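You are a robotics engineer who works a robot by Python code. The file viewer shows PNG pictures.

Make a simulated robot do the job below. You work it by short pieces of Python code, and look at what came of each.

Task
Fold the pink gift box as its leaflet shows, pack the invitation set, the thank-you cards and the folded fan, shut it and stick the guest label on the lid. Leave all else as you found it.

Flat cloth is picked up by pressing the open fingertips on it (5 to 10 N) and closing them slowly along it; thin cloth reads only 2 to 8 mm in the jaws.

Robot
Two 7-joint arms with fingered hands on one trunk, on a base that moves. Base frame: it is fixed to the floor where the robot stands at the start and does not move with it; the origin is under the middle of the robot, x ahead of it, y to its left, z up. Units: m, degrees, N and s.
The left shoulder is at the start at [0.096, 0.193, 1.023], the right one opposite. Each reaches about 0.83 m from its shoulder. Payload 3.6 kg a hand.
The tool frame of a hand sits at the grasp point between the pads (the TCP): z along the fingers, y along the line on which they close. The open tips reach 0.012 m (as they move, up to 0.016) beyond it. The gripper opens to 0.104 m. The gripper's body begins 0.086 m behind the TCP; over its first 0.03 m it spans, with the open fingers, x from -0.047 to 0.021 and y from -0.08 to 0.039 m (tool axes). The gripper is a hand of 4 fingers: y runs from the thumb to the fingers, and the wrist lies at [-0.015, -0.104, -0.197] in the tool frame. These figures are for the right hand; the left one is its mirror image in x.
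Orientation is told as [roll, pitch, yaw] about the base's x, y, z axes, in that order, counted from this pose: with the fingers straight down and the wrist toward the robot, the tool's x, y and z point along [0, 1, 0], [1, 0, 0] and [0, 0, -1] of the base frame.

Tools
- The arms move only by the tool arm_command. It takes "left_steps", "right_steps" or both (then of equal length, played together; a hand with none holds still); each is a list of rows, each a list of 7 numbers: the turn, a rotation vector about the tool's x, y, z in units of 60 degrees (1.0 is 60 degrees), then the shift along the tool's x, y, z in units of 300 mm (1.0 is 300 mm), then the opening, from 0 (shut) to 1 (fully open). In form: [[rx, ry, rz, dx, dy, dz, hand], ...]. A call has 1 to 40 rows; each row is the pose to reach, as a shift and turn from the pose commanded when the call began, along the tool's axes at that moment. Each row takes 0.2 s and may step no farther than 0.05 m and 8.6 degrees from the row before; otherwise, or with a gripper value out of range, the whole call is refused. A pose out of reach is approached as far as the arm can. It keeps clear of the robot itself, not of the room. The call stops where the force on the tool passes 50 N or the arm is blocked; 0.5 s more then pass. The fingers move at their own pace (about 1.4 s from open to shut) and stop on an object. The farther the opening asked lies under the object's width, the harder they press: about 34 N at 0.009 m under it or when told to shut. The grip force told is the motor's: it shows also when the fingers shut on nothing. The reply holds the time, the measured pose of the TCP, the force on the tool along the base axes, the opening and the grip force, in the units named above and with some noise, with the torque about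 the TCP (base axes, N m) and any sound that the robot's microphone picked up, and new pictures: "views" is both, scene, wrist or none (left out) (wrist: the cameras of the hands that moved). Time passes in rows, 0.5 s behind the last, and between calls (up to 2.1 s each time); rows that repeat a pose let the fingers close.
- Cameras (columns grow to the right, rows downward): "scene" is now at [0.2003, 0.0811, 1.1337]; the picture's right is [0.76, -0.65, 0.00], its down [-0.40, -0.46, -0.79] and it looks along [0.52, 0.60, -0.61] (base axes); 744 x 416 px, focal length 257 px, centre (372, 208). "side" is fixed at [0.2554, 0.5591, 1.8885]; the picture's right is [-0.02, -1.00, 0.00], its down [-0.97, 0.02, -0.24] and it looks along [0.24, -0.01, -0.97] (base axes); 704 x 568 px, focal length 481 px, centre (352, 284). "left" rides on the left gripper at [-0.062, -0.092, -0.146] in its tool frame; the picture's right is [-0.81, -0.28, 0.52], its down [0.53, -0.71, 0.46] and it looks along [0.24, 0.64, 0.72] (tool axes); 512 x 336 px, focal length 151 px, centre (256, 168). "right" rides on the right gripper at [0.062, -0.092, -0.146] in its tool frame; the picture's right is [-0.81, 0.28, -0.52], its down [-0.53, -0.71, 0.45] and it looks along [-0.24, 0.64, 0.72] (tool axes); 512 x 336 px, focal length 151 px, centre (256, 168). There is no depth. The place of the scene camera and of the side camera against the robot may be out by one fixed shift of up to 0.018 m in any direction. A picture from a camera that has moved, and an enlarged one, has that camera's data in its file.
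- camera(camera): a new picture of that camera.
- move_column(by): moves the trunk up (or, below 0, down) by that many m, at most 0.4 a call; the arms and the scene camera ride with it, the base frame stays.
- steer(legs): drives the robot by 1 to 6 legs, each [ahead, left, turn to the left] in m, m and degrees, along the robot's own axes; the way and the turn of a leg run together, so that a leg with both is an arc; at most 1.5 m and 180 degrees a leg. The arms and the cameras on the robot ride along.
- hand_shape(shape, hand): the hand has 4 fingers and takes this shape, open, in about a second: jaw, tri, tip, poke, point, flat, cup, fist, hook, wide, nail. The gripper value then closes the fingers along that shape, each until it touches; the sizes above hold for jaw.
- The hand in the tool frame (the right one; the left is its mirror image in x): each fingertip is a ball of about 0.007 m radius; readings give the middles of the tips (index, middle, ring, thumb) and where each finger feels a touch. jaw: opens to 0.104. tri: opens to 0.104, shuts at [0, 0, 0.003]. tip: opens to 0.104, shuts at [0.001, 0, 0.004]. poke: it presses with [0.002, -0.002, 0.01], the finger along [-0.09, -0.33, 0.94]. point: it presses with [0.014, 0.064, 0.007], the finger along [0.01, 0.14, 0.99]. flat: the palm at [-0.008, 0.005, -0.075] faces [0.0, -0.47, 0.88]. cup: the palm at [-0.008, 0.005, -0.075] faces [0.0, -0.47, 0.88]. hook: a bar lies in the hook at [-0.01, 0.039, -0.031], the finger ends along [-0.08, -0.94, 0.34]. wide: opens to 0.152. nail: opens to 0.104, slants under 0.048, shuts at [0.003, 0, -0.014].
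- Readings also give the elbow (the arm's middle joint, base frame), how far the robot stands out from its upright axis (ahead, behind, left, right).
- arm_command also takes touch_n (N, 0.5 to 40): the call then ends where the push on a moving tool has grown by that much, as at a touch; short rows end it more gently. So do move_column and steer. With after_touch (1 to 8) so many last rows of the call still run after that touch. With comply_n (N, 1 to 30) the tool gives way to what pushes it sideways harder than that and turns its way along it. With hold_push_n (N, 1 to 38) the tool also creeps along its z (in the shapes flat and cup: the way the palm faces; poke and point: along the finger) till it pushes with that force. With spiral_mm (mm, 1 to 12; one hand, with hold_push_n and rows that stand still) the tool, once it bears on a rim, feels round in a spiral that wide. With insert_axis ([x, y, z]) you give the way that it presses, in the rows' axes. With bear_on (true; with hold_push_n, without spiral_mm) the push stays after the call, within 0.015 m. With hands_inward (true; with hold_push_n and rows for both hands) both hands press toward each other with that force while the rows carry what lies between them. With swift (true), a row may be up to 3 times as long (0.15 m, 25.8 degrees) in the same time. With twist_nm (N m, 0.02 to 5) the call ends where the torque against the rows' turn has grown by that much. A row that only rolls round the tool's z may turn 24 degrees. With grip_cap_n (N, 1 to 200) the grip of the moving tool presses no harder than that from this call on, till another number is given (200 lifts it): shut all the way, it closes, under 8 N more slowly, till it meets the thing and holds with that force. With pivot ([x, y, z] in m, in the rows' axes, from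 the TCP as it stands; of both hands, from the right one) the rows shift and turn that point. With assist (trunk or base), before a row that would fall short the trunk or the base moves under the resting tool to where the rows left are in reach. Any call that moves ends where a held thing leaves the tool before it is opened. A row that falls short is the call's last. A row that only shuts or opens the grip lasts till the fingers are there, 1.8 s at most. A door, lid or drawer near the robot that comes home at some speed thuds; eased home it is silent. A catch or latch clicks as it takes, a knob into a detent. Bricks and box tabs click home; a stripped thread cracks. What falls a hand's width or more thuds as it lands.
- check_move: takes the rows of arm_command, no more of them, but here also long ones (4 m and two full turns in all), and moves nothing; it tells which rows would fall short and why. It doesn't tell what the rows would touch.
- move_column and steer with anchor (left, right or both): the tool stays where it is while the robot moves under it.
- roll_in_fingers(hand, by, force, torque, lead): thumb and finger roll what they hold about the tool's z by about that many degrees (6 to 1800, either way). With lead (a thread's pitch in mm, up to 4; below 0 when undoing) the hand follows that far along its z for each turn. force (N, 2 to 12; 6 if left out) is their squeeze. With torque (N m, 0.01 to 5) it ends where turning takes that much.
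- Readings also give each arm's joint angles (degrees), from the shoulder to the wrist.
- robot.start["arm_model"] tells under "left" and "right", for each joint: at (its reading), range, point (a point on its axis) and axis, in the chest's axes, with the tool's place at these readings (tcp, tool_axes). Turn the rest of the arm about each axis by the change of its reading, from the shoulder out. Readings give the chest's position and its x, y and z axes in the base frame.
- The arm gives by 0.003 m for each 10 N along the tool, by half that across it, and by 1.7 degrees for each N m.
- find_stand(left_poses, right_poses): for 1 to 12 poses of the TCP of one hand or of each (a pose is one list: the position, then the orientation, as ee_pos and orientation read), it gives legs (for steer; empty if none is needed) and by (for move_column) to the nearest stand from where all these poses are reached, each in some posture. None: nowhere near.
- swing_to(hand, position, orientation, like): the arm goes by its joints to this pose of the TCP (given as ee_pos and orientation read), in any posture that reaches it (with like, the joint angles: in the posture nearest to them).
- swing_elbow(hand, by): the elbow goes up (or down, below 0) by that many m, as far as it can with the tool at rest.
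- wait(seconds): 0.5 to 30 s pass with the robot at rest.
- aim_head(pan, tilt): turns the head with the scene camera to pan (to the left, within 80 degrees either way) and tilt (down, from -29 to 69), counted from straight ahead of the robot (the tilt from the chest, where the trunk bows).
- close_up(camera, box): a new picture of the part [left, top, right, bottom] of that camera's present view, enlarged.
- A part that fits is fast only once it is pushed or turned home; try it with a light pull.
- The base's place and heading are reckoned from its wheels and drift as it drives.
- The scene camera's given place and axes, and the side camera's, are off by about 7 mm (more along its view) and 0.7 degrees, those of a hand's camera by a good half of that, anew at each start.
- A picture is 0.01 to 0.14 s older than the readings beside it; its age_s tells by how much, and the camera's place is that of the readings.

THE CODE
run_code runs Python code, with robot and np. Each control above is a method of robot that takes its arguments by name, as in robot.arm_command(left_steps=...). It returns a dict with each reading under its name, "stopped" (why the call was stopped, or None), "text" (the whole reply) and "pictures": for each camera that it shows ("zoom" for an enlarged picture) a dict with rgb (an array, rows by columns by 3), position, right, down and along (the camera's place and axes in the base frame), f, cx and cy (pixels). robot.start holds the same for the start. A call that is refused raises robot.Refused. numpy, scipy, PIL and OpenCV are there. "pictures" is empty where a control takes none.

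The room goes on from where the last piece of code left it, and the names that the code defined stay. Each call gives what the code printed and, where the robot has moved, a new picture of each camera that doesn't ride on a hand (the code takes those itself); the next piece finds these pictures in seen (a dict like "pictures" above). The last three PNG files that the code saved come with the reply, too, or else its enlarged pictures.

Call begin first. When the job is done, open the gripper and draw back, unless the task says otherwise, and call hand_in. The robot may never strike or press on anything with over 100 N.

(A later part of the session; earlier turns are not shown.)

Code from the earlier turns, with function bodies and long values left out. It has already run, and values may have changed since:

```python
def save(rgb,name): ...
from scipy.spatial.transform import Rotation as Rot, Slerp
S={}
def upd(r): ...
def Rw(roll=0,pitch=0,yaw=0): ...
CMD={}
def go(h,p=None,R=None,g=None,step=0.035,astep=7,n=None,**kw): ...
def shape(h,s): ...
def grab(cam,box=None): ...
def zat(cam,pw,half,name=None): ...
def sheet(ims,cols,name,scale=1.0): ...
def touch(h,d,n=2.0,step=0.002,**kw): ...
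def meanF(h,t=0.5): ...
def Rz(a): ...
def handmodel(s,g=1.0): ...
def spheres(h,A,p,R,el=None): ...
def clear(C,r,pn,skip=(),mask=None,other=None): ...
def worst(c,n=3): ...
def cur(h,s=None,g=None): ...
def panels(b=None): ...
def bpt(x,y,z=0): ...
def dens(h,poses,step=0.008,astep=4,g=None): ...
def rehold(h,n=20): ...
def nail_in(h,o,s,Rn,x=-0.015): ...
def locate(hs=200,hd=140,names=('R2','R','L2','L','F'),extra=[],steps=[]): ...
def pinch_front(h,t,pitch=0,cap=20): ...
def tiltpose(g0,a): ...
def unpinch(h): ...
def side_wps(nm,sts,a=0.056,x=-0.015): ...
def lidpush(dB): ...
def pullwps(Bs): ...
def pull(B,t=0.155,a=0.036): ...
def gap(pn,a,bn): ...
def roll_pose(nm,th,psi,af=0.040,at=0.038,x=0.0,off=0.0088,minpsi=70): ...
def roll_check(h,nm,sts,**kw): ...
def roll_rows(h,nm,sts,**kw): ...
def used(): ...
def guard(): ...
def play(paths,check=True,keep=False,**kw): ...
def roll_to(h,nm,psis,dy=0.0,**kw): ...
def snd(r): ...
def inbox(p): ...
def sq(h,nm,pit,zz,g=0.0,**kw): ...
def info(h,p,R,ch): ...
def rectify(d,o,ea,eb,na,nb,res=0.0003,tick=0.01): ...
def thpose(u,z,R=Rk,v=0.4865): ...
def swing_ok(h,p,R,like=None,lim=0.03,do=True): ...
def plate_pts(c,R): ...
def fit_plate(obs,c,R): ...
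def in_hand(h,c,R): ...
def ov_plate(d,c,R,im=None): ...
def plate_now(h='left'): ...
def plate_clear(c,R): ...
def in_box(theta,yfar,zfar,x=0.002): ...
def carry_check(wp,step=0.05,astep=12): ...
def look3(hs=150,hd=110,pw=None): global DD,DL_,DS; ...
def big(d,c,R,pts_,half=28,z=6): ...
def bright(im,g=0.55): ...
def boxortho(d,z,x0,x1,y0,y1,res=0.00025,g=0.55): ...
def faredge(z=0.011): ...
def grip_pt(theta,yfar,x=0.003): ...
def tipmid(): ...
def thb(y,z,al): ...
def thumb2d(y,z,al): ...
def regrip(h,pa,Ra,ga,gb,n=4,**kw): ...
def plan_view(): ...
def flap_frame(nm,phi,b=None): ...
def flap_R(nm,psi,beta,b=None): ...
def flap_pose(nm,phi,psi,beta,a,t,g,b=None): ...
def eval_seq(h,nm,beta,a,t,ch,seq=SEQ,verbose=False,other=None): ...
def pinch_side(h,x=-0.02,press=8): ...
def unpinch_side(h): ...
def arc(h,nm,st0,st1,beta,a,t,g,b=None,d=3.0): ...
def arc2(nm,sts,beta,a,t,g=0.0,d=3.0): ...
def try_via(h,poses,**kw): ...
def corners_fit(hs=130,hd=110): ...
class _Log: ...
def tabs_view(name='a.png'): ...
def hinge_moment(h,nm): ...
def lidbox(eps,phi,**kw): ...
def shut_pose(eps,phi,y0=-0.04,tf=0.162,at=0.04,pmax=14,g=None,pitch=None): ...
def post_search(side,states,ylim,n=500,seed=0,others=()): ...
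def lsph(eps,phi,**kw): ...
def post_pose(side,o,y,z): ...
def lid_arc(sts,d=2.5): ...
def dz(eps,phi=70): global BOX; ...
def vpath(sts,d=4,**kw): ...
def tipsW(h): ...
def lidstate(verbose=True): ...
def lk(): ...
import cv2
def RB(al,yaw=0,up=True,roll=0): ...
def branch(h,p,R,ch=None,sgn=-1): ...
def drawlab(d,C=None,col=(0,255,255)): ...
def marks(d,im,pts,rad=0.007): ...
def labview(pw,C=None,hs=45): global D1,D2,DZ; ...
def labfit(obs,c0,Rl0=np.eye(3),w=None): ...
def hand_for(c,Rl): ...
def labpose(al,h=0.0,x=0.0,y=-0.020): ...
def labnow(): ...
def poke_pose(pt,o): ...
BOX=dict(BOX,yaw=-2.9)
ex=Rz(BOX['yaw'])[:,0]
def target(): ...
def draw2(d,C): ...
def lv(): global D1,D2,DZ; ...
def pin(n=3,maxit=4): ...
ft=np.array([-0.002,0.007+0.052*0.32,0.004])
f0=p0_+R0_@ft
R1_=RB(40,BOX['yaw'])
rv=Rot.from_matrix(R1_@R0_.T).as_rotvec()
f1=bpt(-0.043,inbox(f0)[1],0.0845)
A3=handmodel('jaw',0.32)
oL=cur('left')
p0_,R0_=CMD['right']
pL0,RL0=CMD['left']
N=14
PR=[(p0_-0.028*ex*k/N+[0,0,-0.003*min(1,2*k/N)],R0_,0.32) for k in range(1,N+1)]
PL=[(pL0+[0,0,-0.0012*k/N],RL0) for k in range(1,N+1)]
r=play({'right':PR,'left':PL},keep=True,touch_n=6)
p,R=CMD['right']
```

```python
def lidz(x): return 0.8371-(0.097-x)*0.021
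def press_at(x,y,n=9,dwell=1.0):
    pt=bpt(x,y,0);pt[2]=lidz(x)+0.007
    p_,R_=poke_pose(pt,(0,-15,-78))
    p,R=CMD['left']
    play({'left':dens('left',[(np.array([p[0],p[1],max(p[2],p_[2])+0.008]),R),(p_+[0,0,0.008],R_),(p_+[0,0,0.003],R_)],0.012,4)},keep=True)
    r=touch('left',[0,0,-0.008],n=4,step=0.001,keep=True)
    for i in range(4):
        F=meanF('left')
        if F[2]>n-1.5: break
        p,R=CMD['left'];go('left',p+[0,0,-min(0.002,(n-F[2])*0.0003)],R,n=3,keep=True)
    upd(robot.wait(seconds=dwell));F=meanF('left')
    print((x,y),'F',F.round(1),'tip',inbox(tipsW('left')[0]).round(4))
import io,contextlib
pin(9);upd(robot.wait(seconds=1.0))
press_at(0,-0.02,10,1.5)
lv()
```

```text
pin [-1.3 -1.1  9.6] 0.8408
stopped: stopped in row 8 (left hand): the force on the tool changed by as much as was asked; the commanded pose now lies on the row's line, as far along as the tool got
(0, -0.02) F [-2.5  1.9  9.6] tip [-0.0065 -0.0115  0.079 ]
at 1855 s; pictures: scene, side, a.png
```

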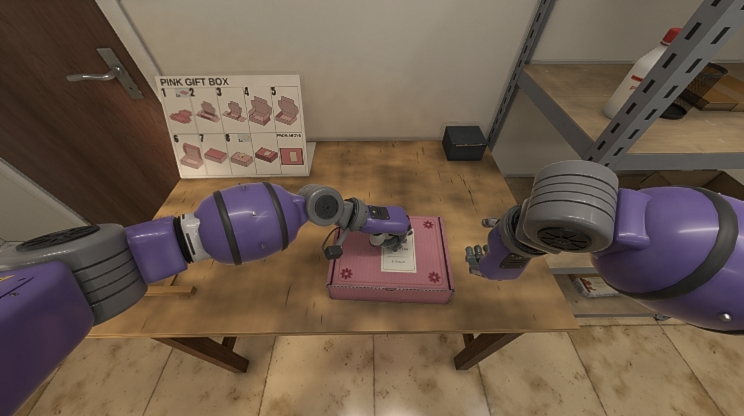

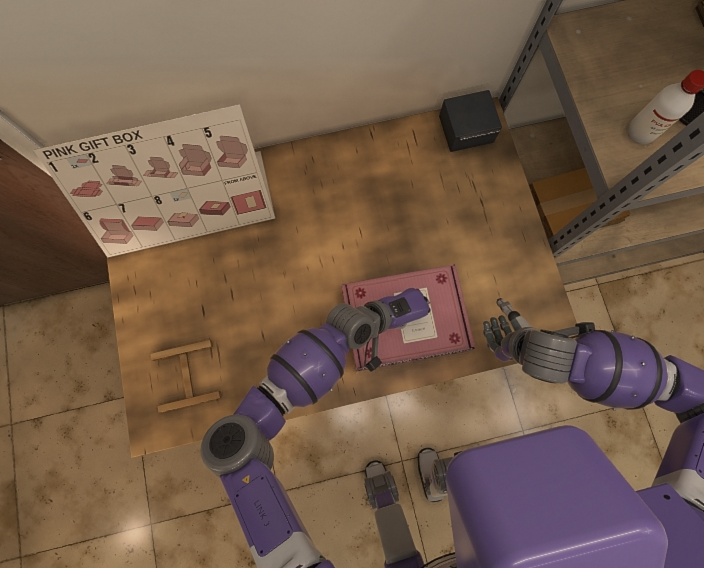

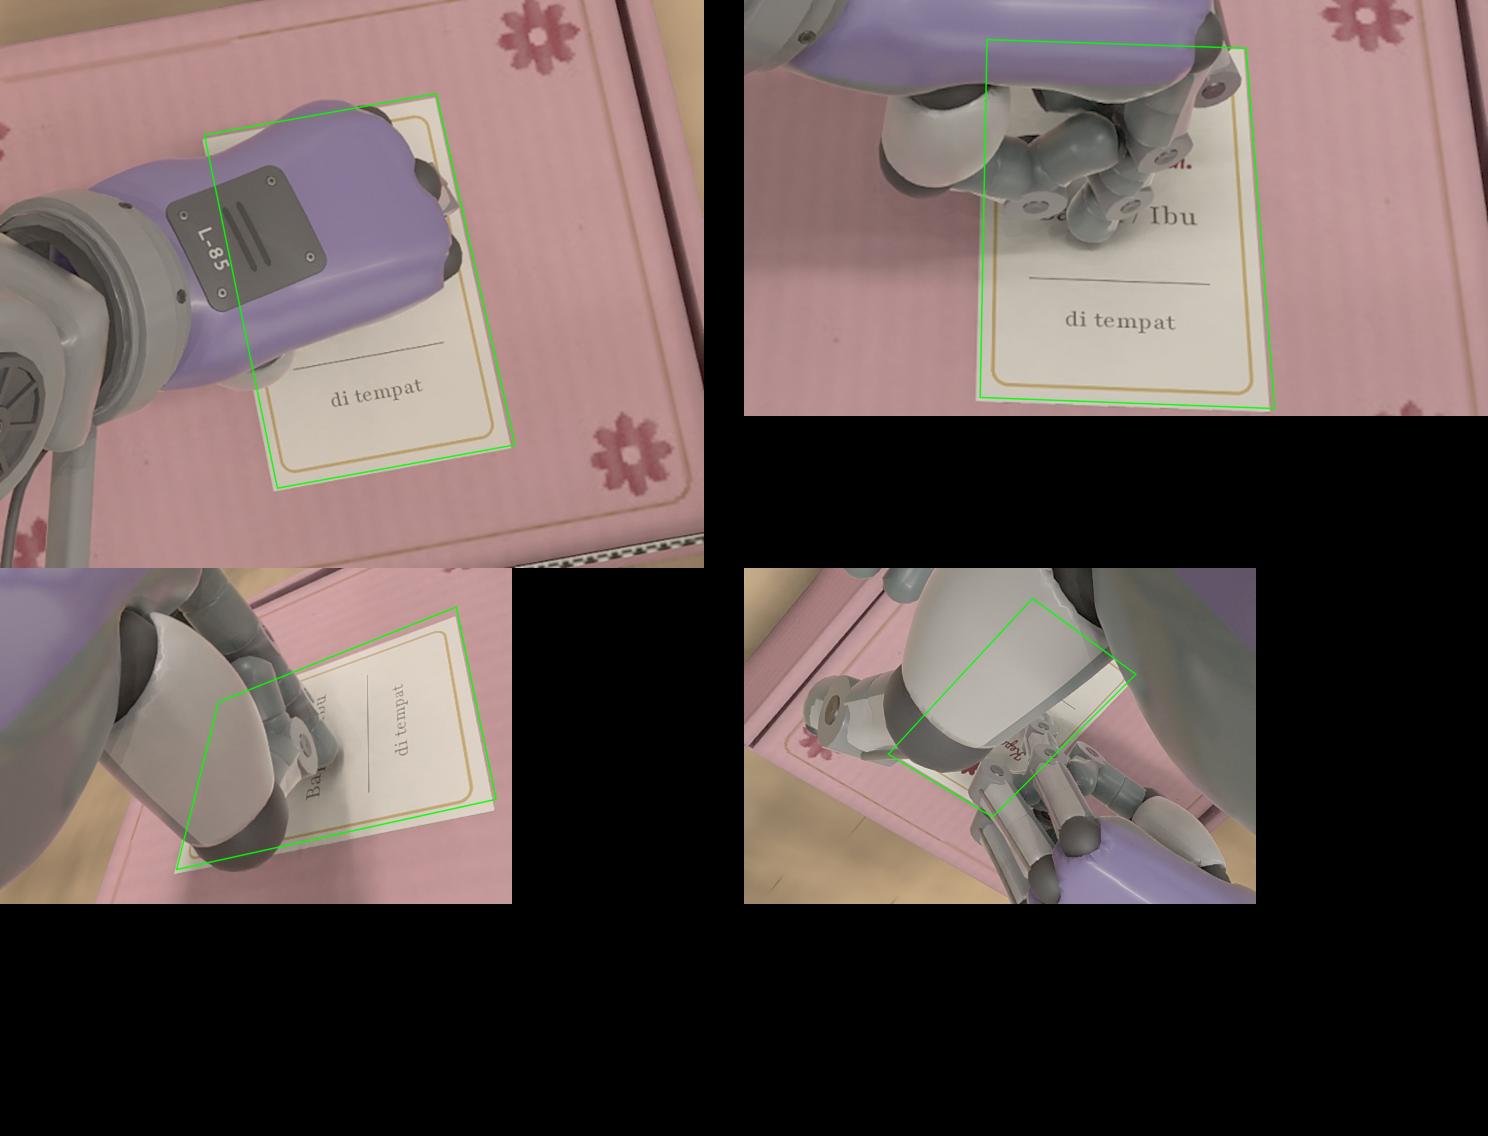

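```python
def press_at(x,y,n=8,dwell=0.6,o=(-4,-22,-78)):
    pt=bpt(x,y,0);pt[2]=lidz(x)+0.007
    p_,R_=poke_pose(pt,o)
    p,R=CMD['left']
    play({'left':dens('left',[(np.array([p[0],p[1],max(p[2],p_[2])+0.010]),R),(p_+[0,0,0.010],R_),(p_+[0,0,0.003],R_)],0.012,4)},keep=True)
    with contextlib.redirect_stdout(io.StringIO()) as buf:
        r=touch('left',[0,0,-0.008],n=4,step=0.001,keep=True)
    if 'HEARD' in buf.getvalue(): print(buf.getvalue())
    for i in range(4):
        F=meanF('left')
        if F[2]>n-1.5: break
        p,R=CMD['left'];go('left',p+[0,0,-min(0.002,(n-F[2])*0.0003)],R,n=3,keep=True)
    upd(robot.wait(seconds=dwell));F=meanF('left')
    print((x,round(y,3)),'F',F.round(1),'tip',inbox(tipsW('left')[0]).round(4))
print(Rw(-4,-22,-78)@np.array([0.09,-0.33,0.94]),Rw(4,-22,-78)@np.array([0.09,-0.33,0.94]),Rw(0,-15,-78)@np.array([0.09,-0.33,0.94]))
from scipy.optimize import fsolve
s=fsolve(lambda a:(Rw(a[0],a[1],-78)@np.array([0.09,-0.33,0.94]))[:2],[0,-20]);print(s);OP=(s[0],s[1]-3,-78)
for x,y in [(-0.045,-0.02),(-0.045,0.006),(-0.015,0.006),(0.015,0.006),(0.045,0.006)]:
    press_at(x,y,o=OP)
lv()
```

```text
[ 0.0336 -0.0416 -0.9989] [ 0.1609 -0.0097 -0.9872] [ 0.0723  0.0925 -0.9934]
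[ -5.4691 -19.2628]
(-0.045, -0.02) F [-0.9 -0.5  8.2] tip [-0.0459 -0.0197  0.0767]
(-0.045, 0.006) F [-1.1  0.6  6.2] tip [-0.0449  0.0074  0.0776]
(-0.015, 0.006) F [-1.8  1.6  8.4] tip [-0.0138  0.0064  0.0751]
(0.015, 0.006) F [ 0.8 -2.7  8.2] tip [0.013  0.0091 0.0787]
(0.045, 0.006) F [-1.7  2.1  7.8] tip [0.0439 0.0068 0.0777]
at 1900 s; pictures: scene, side, a.png
```

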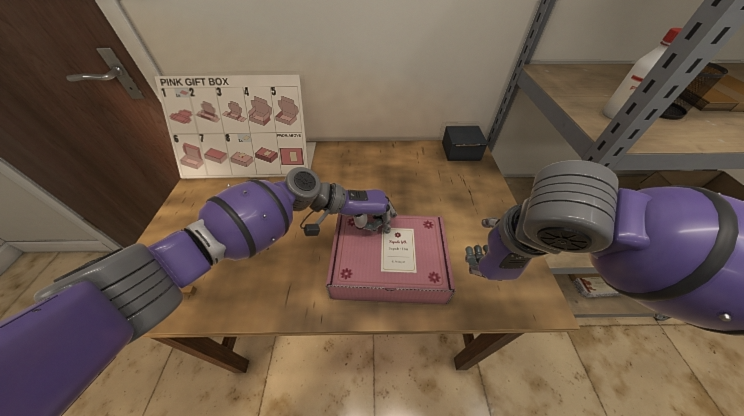

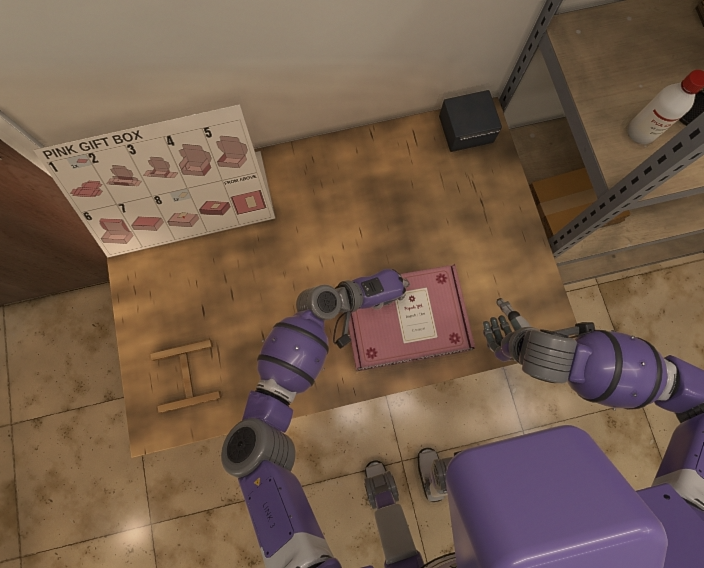

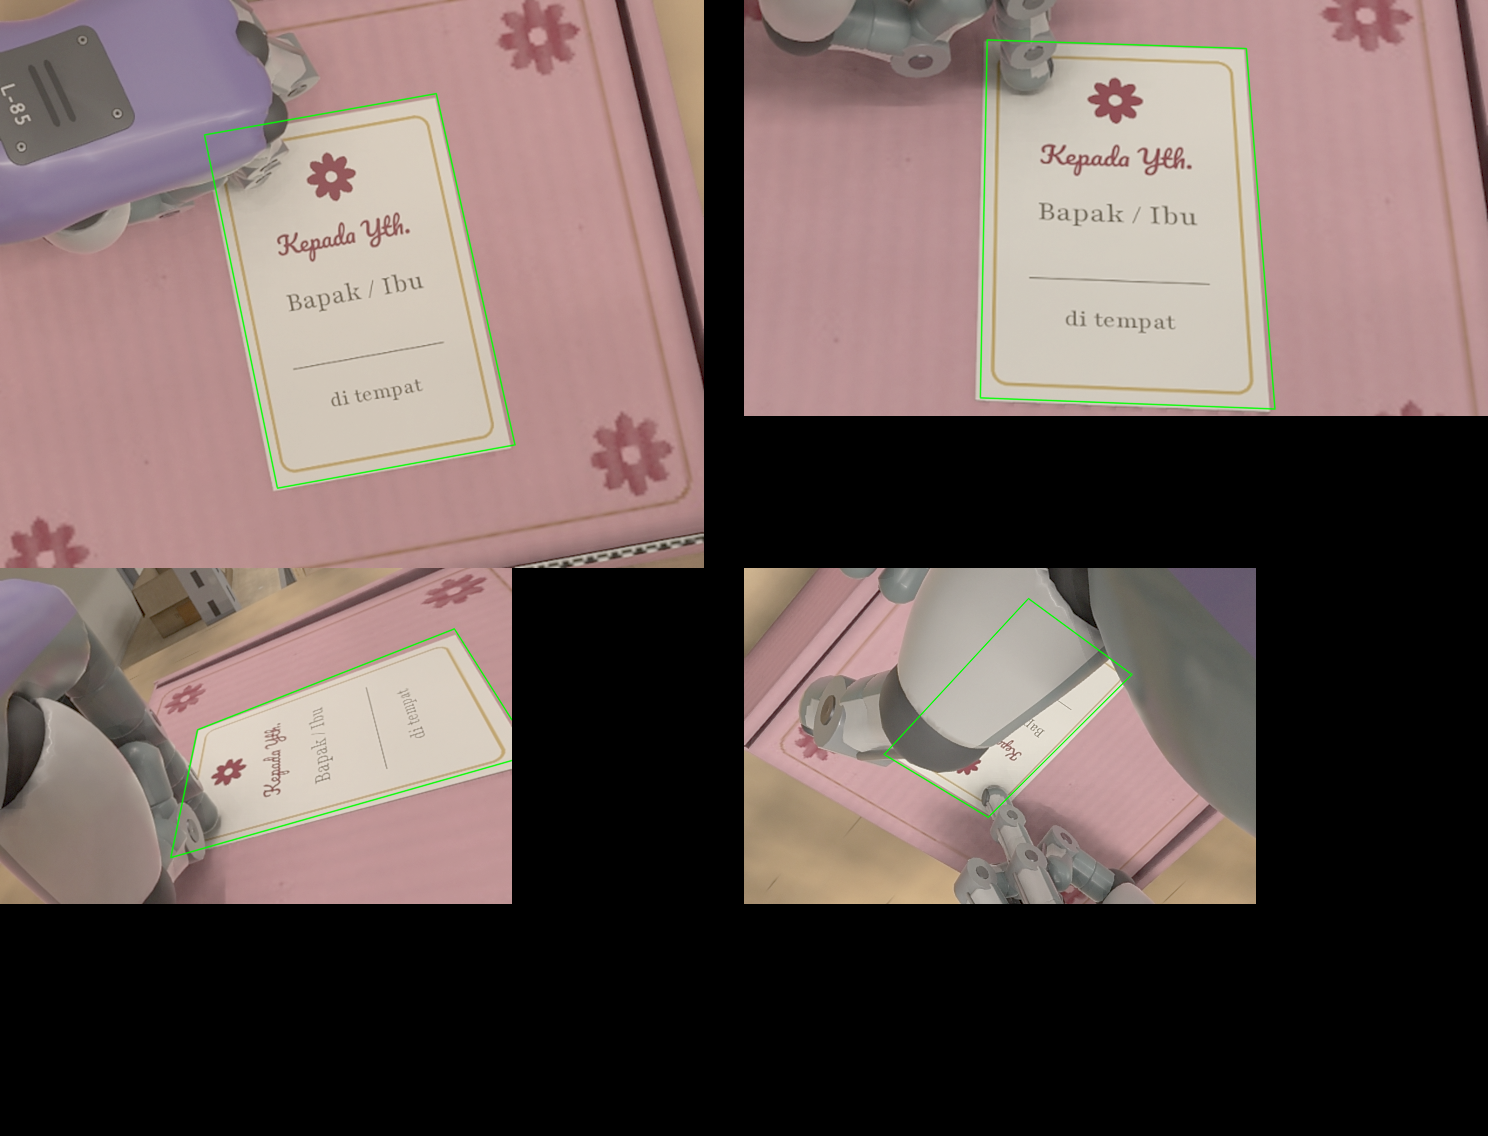

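```python
for x,y in [(0.045,-0.046),(0.015,-0.046),(-0.015,-0.046),(-0.045,-0.046),(-0.018,-0.02),(0.02,-0.02)]:
    press_at(x,y,o=OP,n=9)
press_at(0.0,-0.02,o=OP,n=13,dwell=2.0)
Dbefore=zat('scene',target().mean(0),45)
# light rub: ease to about 3 N, then 8 mm sideways
p,R=CMD['left']
for i in range(6):
    F=meanF('left')
    if F[2]<4.5: break
    p,R=CMD['left'];go('left',p+[0,0,min(0.002,(F[2]-3.5)*0.00025)],R,n=3,keep=True)
print('before rub',meanF('left').round(1),inbox(tipsW('left')[0]).round(4))
p,R=CMD['left'];ey=Rz(BOX['yaw'])[:,1]
for k in (1,2,3):
    go('left',p+0.004*k*ey,R,n=4,keep=True);print(meanF('left').round(1),inbox(tipsW('left')[0]).round(4))
p,R=CMD['left'];go('left',p+[0,0,0.03],R,step=0.005,keep=True)
try_via('left',[(np.array([0.50,0.14,0.97]),Rw(0,-20,-55))],verbose=True,keep=True)
lv()
```

```text
(0.045, -0.046) F [-0.2 -0.1  7.2] tip [ 0.0439 -0.0459  0.078 ]
(0.015, -0.046) F [ 1.7 -2.2  8. ] tip [ 0.0136 -0.0432  0.077 ]
(-0.015, -0.046) F [ 1.4 -2.9  8.4] tip [-0.0172 -0.0398  0.0791]
(-0.045, -0.046) F [-0.9 -0.9  6.7] tip [-0.045  -0.0459  0.0745]
(-0.018, -0.02) F [-1.9  1.8 10.9] tip [-0.0195 -0.0178  0.0755]
(0.02, -0.02) F [-0.5  0.6  6.2] tip [ 0.0211 -0.02    0.079 ]
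(0.0, -0.02) F [-1.5  0.2 11.1] tip [-0.0012 -0.0197  0.0791]
before rub [ 0.2 -1.8  4.5] [ 0.     -0.0186  0.0762]
[-1.5 -1.8  6.7] [ 0.001  -0.0169  0.0756]
[-2.1 -1.7  5.4] [ 0.0033 -0.0167  0.0754]
[ 0.4 -2.1  4.5] [ 0.0011 -0.0101  0.0757]
clear lid:36 L1:83 L2:83
at 1984 s; pictures: scene, side, a.png
```

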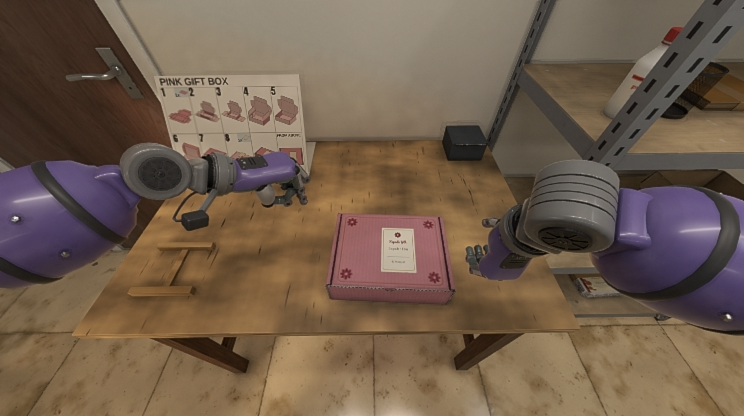

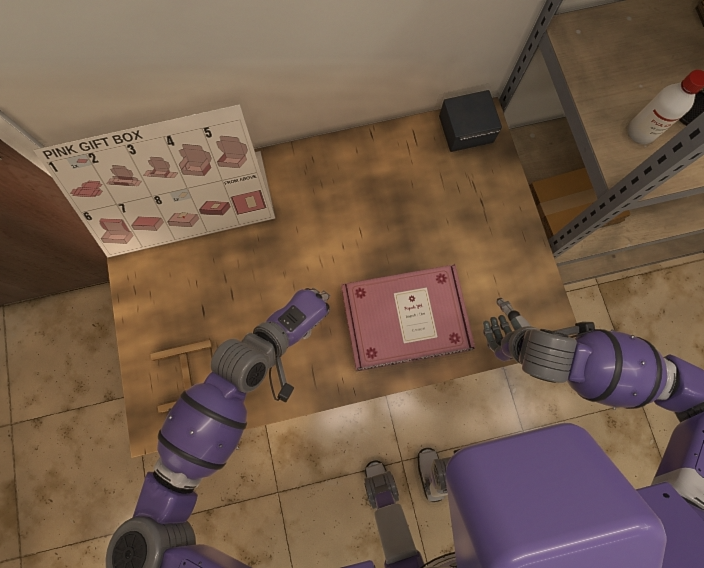

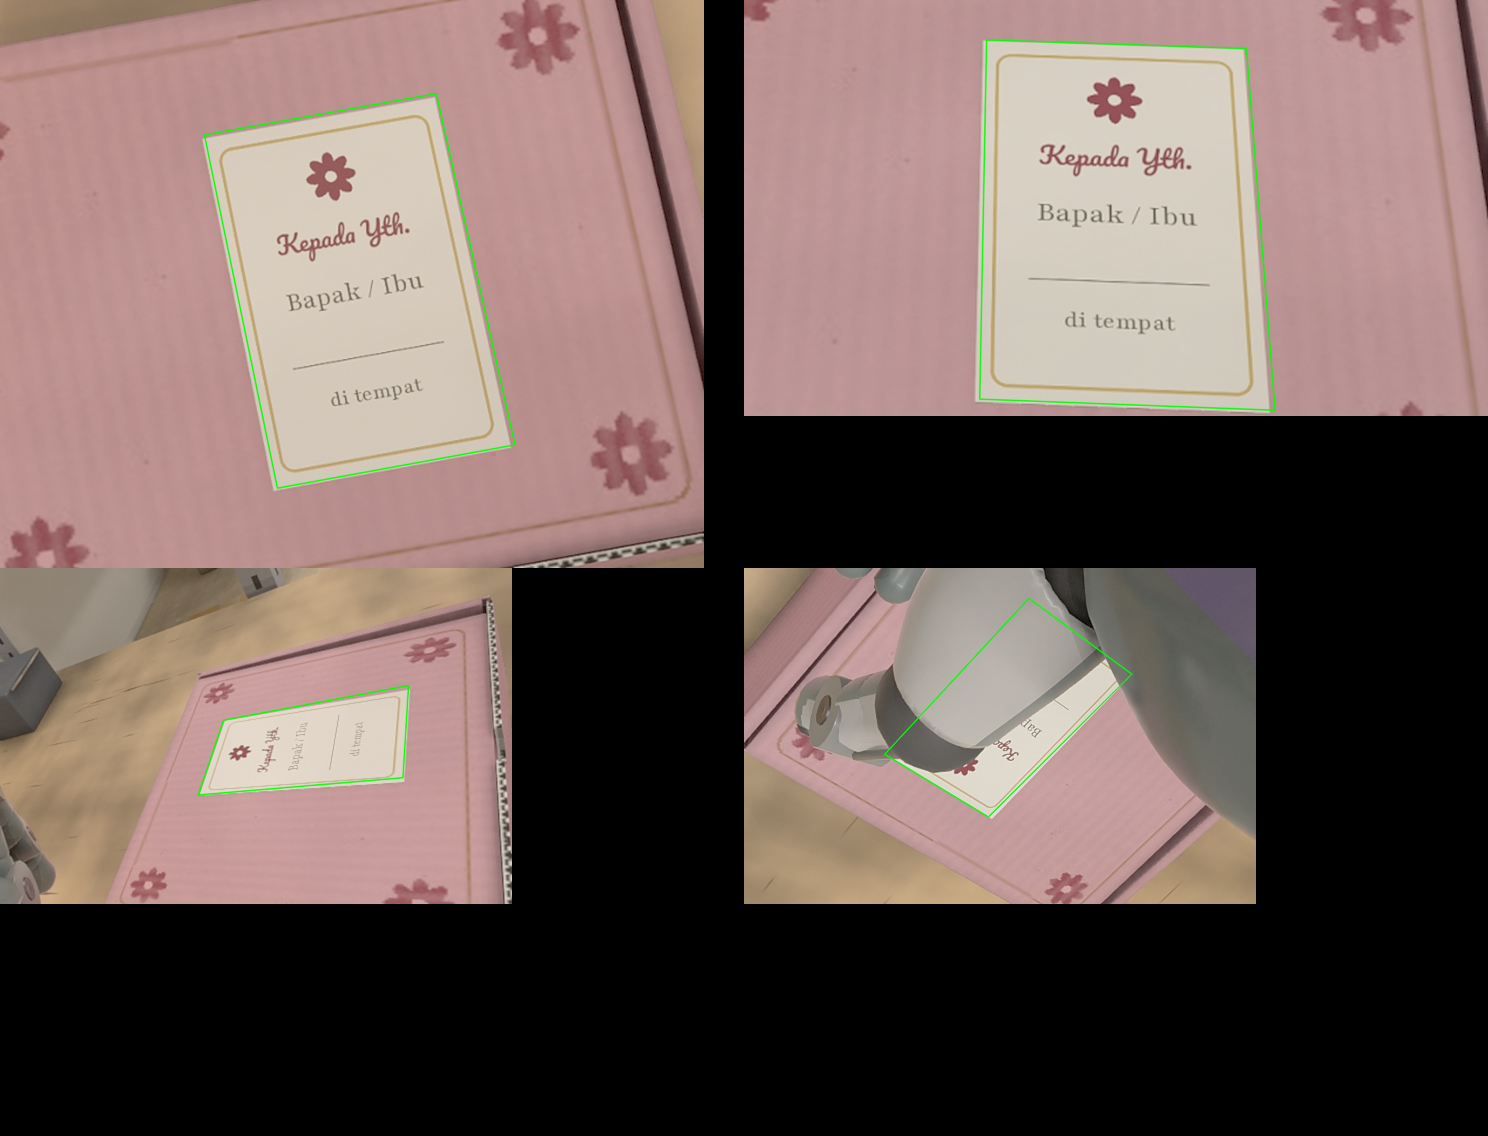

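```python
try_via('right',[(np.array([0.42,-0.30,1.04]),RB(30,0))],verbose=True,keep=True)
go('right',g=1.0,n=7,grip_cap_n=200)
try_via('left',[(np.array([0.46,0.28,1.06]),Rw(0,-15,-40))],verbose=True,keep=True,grip_cap_n=200)
shape('left','jaw')
upd(robot.wait(seconds=10))
d0=robot.start['pictures']['side']['rgb'];d1=grab('side')['rgb']
sheet([bright(d0),bright(d1)],2,'a.png')
DD=zat('side',[BOX['u'],BOX['v'],0.836],80);DS=zat('scene',[BOX['u']-0.02,BOX['v'],0.81],85)
sheet([bright(DD['rgb']),bright(DS['rgb'])],2,'b.png')
DLf=zat('scene',[0.88,0.43,0.88],90)
save(cv2.resize(bright(DLf['rgb']),None,fx=1.9,fy=1.9,interpolation=cv2.INTER_CUBIC),'c.png')
print(S['left_grip_width'],S['right_grip_width'],meanF('left'),meanF('right'))
```

```text
clear R1:101 F:101 R:102
clear L1:149 L:149 L2:152
0.0965 0.0964 [-0.0803 -0.1362 -0.04  ] [ 0.0894 -0.2033 -0.1   ]
at 2009 s; pictures: scene, side, a.png, b.png, c.png
```

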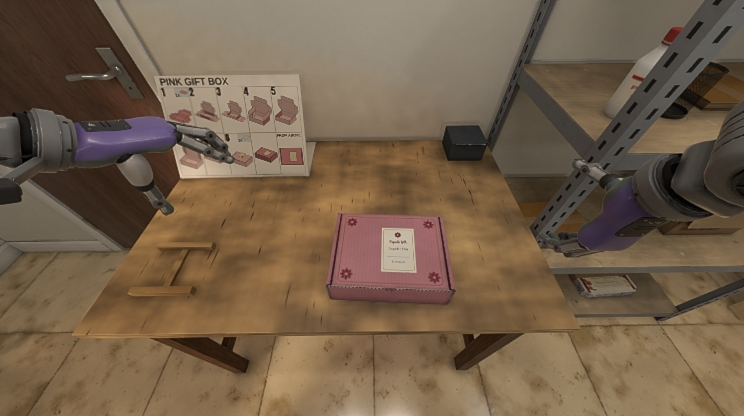

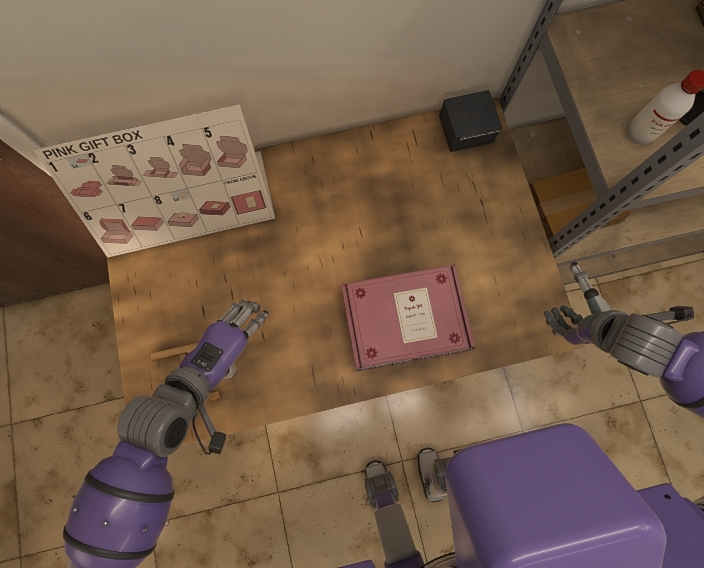

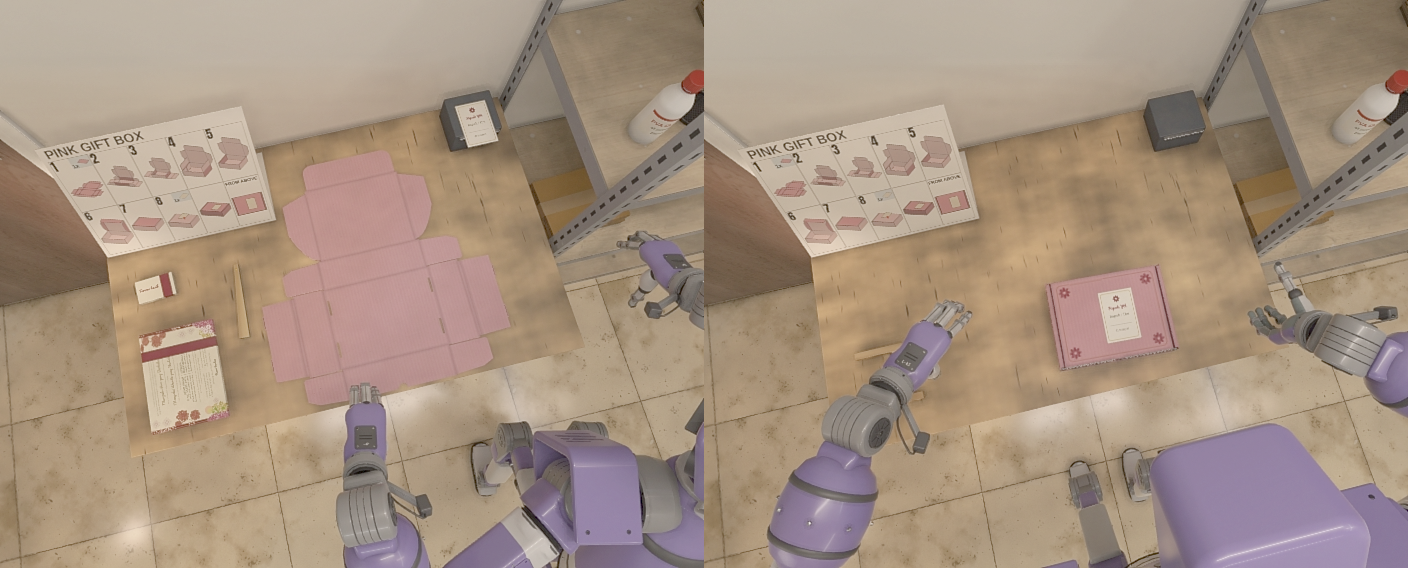

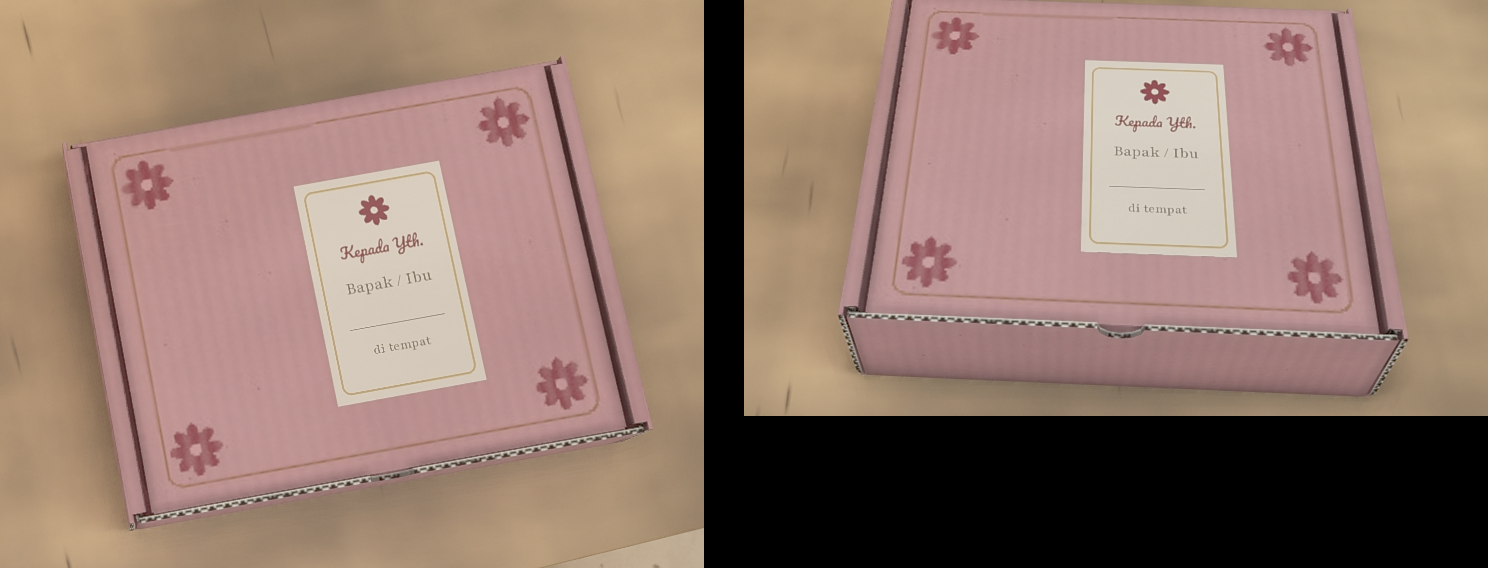

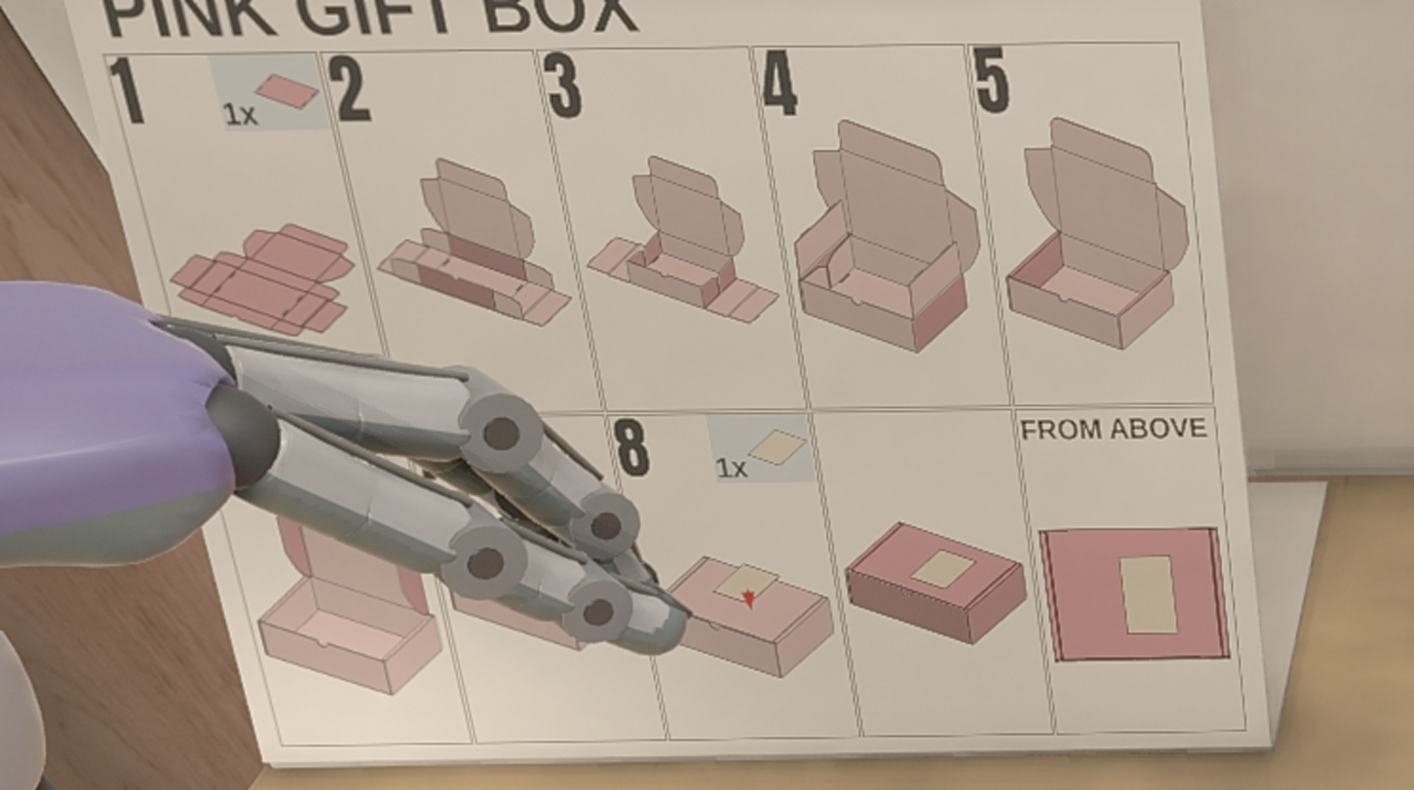

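Request:
hand_in()

```text
Handed in.
```

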